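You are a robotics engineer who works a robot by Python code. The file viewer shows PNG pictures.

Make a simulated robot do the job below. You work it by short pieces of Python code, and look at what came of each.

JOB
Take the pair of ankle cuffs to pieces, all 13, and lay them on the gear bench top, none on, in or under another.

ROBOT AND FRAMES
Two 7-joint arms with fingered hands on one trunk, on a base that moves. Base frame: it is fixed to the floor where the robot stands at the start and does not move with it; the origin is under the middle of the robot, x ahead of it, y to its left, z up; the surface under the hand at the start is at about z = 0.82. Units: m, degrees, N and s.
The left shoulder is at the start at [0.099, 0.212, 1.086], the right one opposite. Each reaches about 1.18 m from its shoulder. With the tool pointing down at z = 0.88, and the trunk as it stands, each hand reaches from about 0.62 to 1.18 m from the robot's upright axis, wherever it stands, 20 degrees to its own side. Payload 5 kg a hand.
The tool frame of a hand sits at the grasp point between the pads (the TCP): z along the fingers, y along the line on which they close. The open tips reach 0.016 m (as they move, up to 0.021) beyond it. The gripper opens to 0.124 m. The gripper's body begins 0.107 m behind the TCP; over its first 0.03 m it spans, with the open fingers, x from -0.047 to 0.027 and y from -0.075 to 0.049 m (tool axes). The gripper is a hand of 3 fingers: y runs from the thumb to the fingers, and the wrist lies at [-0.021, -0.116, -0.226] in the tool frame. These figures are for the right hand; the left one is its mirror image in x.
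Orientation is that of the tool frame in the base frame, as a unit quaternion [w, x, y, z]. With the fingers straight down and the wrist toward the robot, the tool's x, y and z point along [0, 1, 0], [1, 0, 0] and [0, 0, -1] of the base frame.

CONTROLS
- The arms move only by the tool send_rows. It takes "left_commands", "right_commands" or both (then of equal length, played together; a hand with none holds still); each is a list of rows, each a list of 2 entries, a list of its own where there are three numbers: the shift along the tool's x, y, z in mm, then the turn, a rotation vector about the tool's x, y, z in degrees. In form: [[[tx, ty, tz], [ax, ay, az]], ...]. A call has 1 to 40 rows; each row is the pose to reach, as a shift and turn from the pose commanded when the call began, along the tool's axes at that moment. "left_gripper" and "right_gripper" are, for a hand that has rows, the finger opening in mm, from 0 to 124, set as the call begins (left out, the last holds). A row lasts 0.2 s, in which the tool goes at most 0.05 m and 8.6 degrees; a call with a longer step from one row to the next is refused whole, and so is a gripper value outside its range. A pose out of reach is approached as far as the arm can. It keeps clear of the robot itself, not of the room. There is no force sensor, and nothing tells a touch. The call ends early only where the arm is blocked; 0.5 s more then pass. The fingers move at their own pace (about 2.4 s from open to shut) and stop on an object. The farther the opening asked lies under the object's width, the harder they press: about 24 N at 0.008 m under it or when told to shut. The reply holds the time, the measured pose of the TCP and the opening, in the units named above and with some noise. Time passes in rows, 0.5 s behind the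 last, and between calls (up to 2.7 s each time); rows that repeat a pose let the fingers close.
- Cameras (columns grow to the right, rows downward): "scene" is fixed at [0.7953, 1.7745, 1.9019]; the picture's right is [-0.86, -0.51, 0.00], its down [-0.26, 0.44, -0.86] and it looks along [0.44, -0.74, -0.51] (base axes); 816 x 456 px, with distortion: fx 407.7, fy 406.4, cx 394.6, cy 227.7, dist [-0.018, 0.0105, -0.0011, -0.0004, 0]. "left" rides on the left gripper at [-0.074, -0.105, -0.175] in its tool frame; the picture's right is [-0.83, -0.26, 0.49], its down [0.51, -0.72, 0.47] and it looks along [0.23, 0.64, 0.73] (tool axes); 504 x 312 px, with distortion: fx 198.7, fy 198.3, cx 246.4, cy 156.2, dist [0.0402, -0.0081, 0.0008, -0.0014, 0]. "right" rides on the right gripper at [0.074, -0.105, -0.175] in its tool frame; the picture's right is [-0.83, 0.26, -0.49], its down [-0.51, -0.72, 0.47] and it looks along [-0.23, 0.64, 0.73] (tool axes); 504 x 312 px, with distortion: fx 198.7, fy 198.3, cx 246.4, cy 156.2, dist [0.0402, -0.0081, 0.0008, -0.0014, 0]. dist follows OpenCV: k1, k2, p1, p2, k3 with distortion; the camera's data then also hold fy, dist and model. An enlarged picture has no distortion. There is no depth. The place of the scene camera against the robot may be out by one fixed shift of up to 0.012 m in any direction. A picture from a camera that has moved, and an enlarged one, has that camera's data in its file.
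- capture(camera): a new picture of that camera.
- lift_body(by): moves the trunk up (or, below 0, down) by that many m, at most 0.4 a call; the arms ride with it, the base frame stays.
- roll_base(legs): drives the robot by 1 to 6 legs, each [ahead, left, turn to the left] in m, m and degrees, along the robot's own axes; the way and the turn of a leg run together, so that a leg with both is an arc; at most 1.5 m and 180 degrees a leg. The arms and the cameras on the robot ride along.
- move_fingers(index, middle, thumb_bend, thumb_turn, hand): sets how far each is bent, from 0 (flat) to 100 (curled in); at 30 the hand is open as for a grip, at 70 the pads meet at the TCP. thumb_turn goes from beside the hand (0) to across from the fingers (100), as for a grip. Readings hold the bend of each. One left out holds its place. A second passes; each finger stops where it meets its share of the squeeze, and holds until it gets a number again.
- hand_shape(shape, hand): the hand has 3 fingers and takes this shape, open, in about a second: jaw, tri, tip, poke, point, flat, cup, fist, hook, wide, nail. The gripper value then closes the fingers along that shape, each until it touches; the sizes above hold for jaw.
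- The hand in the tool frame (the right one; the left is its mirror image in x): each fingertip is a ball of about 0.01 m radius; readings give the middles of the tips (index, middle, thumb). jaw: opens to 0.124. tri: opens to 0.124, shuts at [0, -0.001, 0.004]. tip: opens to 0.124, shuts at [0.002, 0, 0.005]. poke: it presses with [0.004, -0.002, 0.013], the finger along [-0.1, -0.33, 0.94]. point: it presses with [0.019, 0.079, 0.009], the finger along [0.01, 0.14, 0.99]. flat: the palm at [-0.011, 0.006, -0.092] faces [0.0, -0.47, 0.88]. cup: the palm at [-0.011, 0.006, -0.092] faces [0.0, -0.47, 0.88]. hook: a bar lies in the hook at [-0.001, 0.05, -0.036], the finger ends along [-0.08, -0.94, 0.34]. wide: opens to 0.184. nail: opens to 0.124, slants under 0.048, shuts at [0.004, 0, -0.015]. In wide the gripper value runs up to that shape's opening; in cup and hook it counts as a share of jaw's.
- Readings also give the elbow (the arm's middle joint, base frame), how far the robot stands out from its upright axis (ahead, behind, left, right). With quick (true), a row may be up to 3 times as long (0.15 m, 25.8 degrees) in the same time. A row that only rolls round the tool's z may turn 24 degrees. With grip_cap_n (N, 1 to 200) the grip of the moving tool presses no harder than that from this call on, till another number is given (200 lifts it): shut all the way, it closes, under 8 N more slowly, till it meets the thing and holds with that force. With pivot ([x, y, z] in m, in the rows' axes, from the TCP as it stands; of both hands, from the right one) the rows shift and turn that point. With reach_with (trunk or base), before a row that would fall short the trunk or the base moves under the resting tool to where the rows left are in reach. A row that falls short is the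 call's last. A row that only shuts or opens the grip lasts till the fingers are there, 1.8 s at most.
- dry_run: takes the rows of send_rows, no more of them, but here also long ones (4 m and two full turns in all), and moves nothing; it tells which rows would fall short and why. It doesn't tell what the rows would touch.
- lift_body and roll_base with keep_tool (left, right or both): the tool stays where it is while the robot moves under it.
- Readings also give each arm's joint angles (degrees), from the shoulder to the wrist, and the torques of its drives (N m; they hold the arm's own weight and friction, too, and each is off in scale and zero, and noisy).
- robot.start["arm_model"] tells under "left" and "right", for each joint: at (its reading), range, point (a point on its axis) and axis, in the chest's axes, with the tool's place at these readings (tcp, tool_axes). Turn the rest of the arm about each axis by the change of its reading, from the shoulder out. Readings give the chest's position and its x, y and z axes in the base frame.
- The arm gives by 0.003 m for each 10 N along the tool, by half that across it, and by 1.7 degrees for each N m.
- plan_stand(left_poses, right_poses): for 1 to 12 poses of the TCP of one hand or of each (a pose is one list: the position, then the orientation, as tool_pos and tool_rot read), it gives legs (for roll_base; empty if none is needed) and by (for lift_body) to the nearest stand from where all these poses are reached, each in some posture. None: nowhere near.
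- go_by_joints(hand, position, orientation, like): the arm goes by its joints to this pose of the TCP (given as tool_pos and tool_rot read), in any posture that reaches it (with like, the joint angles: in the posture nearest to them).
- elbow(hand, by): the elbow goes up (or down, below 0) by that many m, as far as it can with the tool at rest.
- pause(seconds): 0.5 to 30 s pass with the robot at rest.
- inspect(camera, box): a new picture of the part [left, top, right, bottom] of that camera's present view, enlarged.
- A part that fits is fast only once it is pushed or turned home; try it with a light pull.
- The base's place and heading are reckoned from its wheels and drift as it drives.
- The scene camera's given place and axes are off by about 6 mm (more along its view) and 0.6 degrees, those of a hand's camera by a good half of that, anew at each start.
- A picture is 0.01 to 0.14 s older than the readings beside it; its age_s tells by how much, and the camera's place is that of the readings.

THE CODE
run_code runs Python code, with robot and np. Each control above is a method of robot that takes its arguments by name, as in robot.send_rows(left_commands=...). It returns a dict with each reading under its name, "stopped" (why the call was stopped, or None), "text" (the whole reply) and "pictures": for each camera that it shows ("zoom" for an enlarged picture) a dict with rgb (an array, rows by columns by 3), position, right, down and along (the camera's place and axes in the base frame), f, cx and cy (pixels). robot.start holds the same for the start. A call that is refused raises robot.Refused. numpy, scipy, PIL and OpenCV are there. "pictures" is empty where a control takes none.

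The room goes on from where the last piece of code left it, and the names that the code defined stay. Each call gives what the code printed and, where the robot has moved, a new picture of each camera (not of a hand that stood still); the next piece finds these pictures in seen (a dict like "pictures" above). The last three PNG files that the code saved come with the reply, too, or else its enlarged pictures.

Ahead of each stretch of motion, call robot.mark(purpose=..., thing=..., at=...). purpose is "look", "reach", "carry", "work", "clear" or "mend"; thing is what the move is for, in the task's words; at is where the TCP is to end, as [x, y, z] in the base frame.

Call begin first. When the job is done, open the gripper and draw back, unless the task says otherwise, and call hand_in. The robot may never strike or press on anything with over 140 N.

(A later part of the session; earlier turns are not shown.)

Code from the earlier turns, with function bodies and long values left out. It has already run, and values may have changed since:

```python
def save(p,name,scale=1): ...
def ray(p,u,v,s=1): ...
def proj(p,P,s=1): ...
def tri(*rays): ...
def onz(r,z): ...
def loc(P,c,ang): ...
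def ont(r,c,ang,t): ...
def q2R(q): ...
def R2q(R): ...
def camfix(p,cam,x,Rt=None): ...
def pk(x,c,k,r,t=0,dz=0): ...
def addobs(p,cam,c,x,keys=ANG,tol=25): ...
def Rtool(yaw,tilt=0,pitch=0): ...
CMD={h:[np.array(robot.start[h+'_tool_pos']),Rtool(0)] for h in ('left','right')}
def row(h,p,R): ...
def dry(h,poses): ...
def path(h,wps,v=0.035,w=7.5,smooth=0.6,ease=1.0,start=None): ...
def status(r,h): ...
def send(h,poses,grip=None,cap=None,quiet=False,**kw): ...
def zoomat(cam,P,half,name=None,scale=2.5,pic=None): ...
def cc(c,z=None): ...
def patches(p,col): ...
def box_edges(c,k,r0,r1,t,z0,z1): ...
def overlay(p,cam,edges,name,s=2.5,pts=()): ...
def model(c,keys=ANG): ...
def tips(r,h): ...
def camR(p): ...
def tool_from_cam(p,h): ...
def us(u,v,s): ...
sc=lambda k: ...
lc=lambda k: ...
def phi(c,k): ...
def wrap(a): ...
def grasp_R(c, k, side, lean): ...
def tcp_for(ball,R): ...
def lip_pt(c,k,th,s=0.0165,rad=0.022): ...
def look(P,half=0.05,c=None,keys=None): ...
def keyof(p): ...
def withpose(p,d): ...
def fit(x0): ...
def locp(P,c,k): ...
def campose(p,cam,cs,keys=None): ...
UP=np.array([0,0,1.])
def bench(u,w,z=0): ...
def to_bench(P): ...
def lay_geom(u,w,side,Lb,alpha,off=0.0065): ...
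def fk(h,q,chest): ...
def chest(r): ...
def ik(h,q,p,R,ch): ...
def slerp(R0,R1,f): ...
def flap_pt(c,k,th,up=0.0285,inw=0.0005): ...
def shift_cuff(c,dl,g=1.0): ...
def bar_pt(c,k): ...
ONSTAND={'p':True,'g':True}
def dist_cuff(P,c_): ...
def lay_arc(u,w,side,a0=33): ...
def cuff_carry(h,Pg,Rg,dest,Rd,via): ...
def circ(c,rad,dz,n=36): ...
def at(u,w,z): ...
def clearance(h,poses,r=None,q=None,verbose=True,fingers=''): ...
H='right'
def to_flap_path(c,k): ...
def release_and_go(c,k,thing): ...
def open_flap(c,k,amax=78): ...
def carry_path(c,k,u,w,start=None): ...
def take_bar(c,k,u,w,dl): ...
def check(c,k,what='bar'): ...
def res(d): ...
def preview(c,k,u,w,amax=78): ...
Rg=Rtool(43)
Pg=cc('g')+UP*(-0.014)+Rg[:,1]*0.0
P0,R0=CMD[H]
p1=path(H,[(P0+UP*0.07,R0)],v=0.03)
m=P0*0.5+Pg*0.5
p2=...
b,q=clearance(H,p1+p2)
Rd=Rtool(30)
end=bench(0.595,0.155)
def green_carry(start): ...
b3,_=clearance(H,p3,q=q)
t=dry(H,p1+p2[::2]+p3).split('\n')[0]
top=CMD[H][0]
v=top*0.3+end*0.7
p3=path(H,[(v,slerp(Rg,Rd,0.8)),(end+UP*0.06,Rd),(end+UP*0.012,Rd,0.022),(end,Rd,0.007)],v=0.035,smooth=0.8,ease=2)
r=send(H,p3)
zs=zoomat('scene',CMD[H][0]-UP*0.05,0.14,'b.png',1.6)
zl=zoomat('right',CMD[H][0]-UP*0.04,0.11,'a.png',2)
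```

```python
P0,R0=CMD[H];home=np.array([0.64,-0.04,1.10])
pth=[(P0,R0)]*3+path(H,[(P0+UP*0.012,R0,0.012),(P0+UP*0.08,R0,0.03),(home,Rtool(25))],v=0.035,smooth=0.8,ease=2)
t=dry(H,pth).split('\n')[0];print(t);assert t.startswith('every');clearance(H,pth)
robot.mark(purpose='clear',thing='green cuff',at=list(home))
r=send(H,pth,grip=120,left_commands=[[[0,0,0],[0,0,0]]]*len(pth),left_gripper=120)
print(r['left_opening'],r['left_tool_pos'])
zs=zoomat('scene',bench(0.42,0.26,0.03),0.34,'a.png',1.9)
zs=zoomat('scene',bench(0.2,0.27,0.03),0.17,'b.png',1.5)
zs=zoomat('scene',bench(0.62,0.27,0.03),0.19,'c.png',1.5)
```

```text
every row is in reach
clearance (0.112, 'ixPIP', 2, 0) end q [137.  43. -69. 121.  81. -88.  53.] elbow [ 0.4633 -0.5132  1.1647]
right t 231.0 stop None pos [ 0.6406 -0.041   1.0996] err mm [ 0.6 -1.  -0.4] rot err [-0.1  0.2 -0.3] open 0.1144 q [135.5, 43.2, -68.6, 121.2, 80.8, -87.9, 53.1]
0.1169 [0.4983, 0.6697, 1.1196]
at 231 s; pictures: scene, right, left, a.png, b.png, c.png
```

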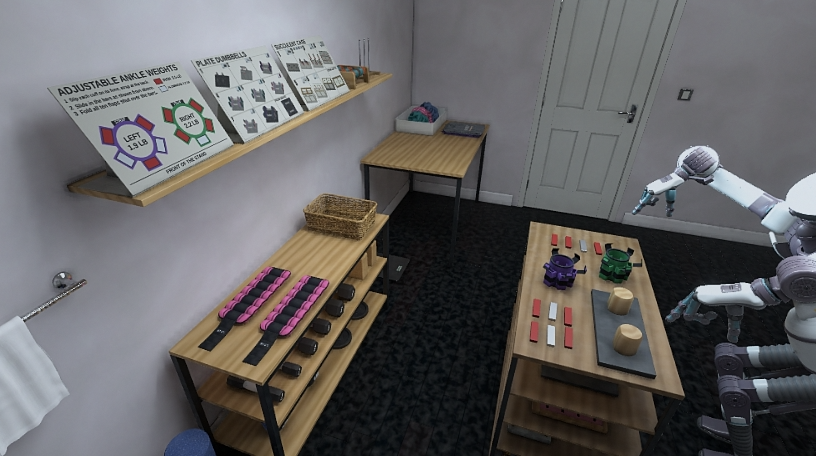

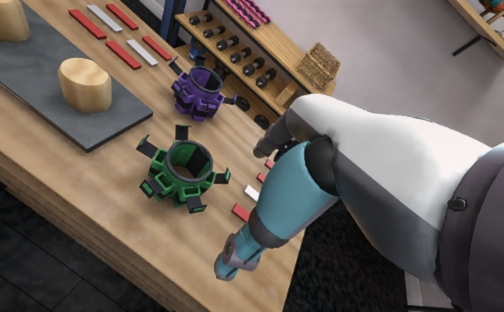

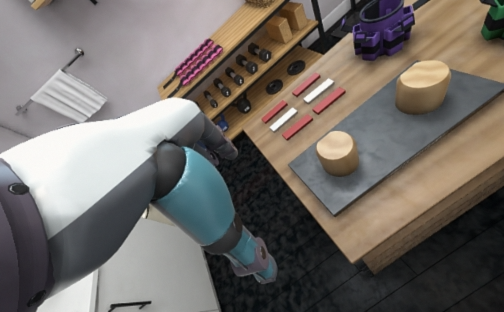

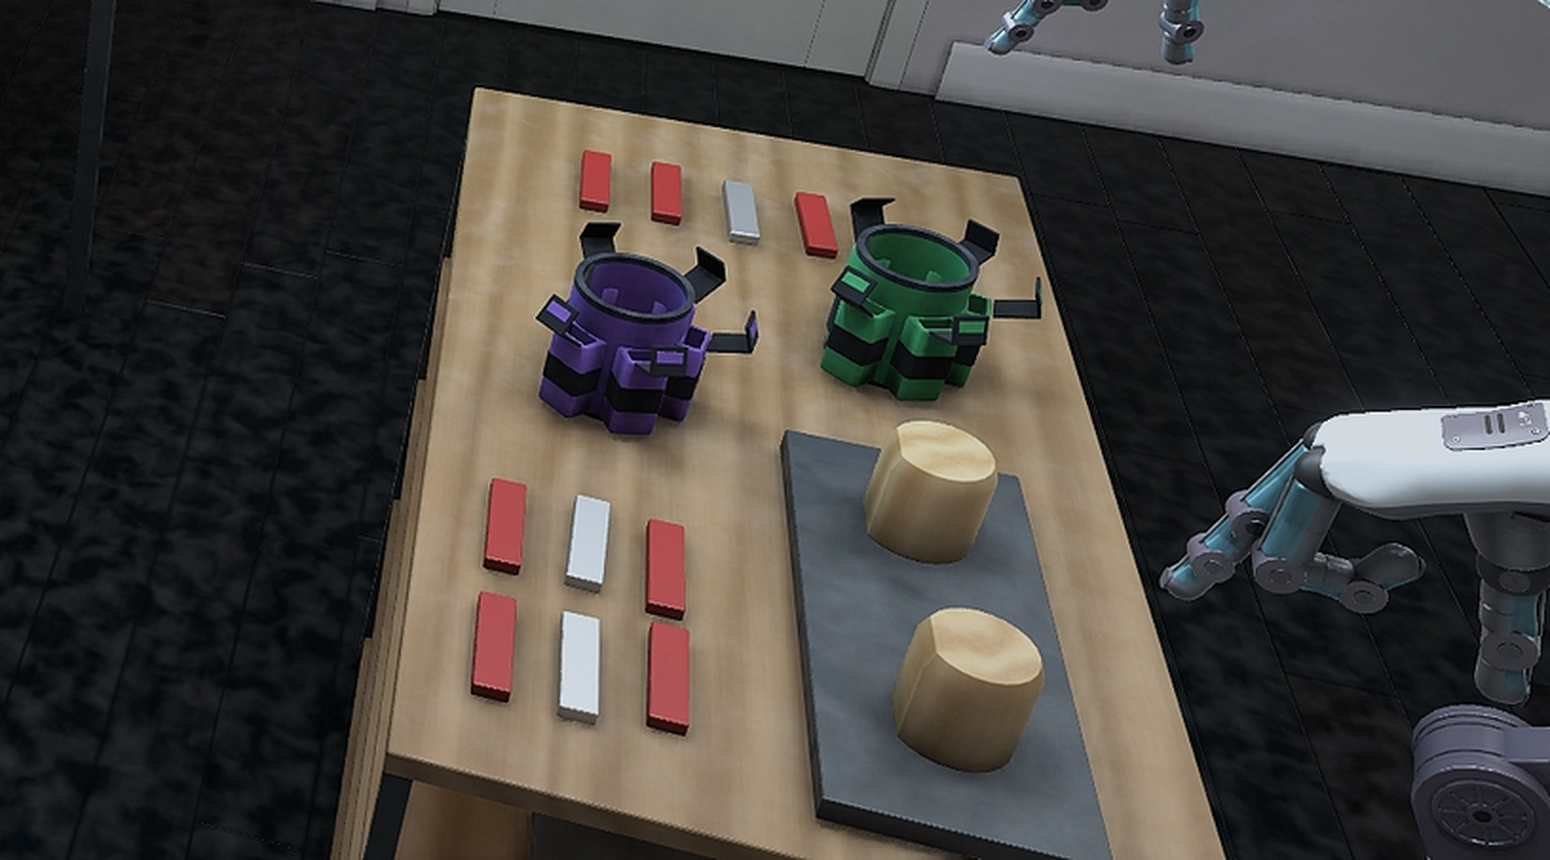

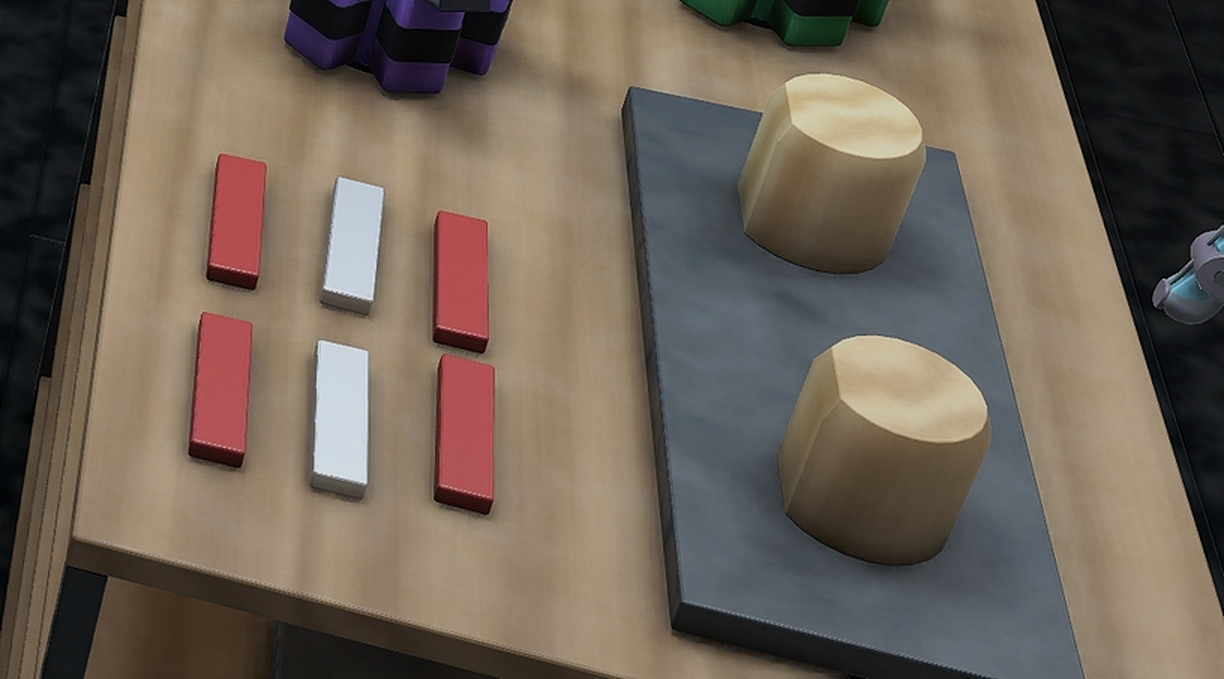

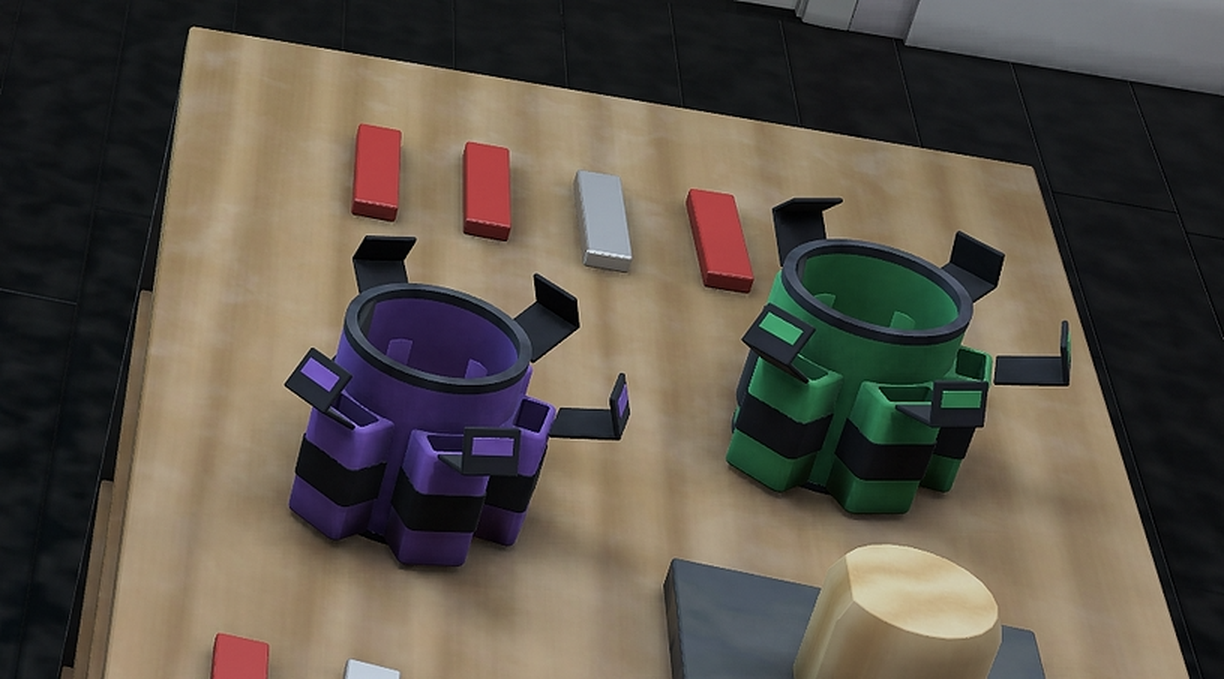

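Request:
hand_in()

```text
Handed in.
```

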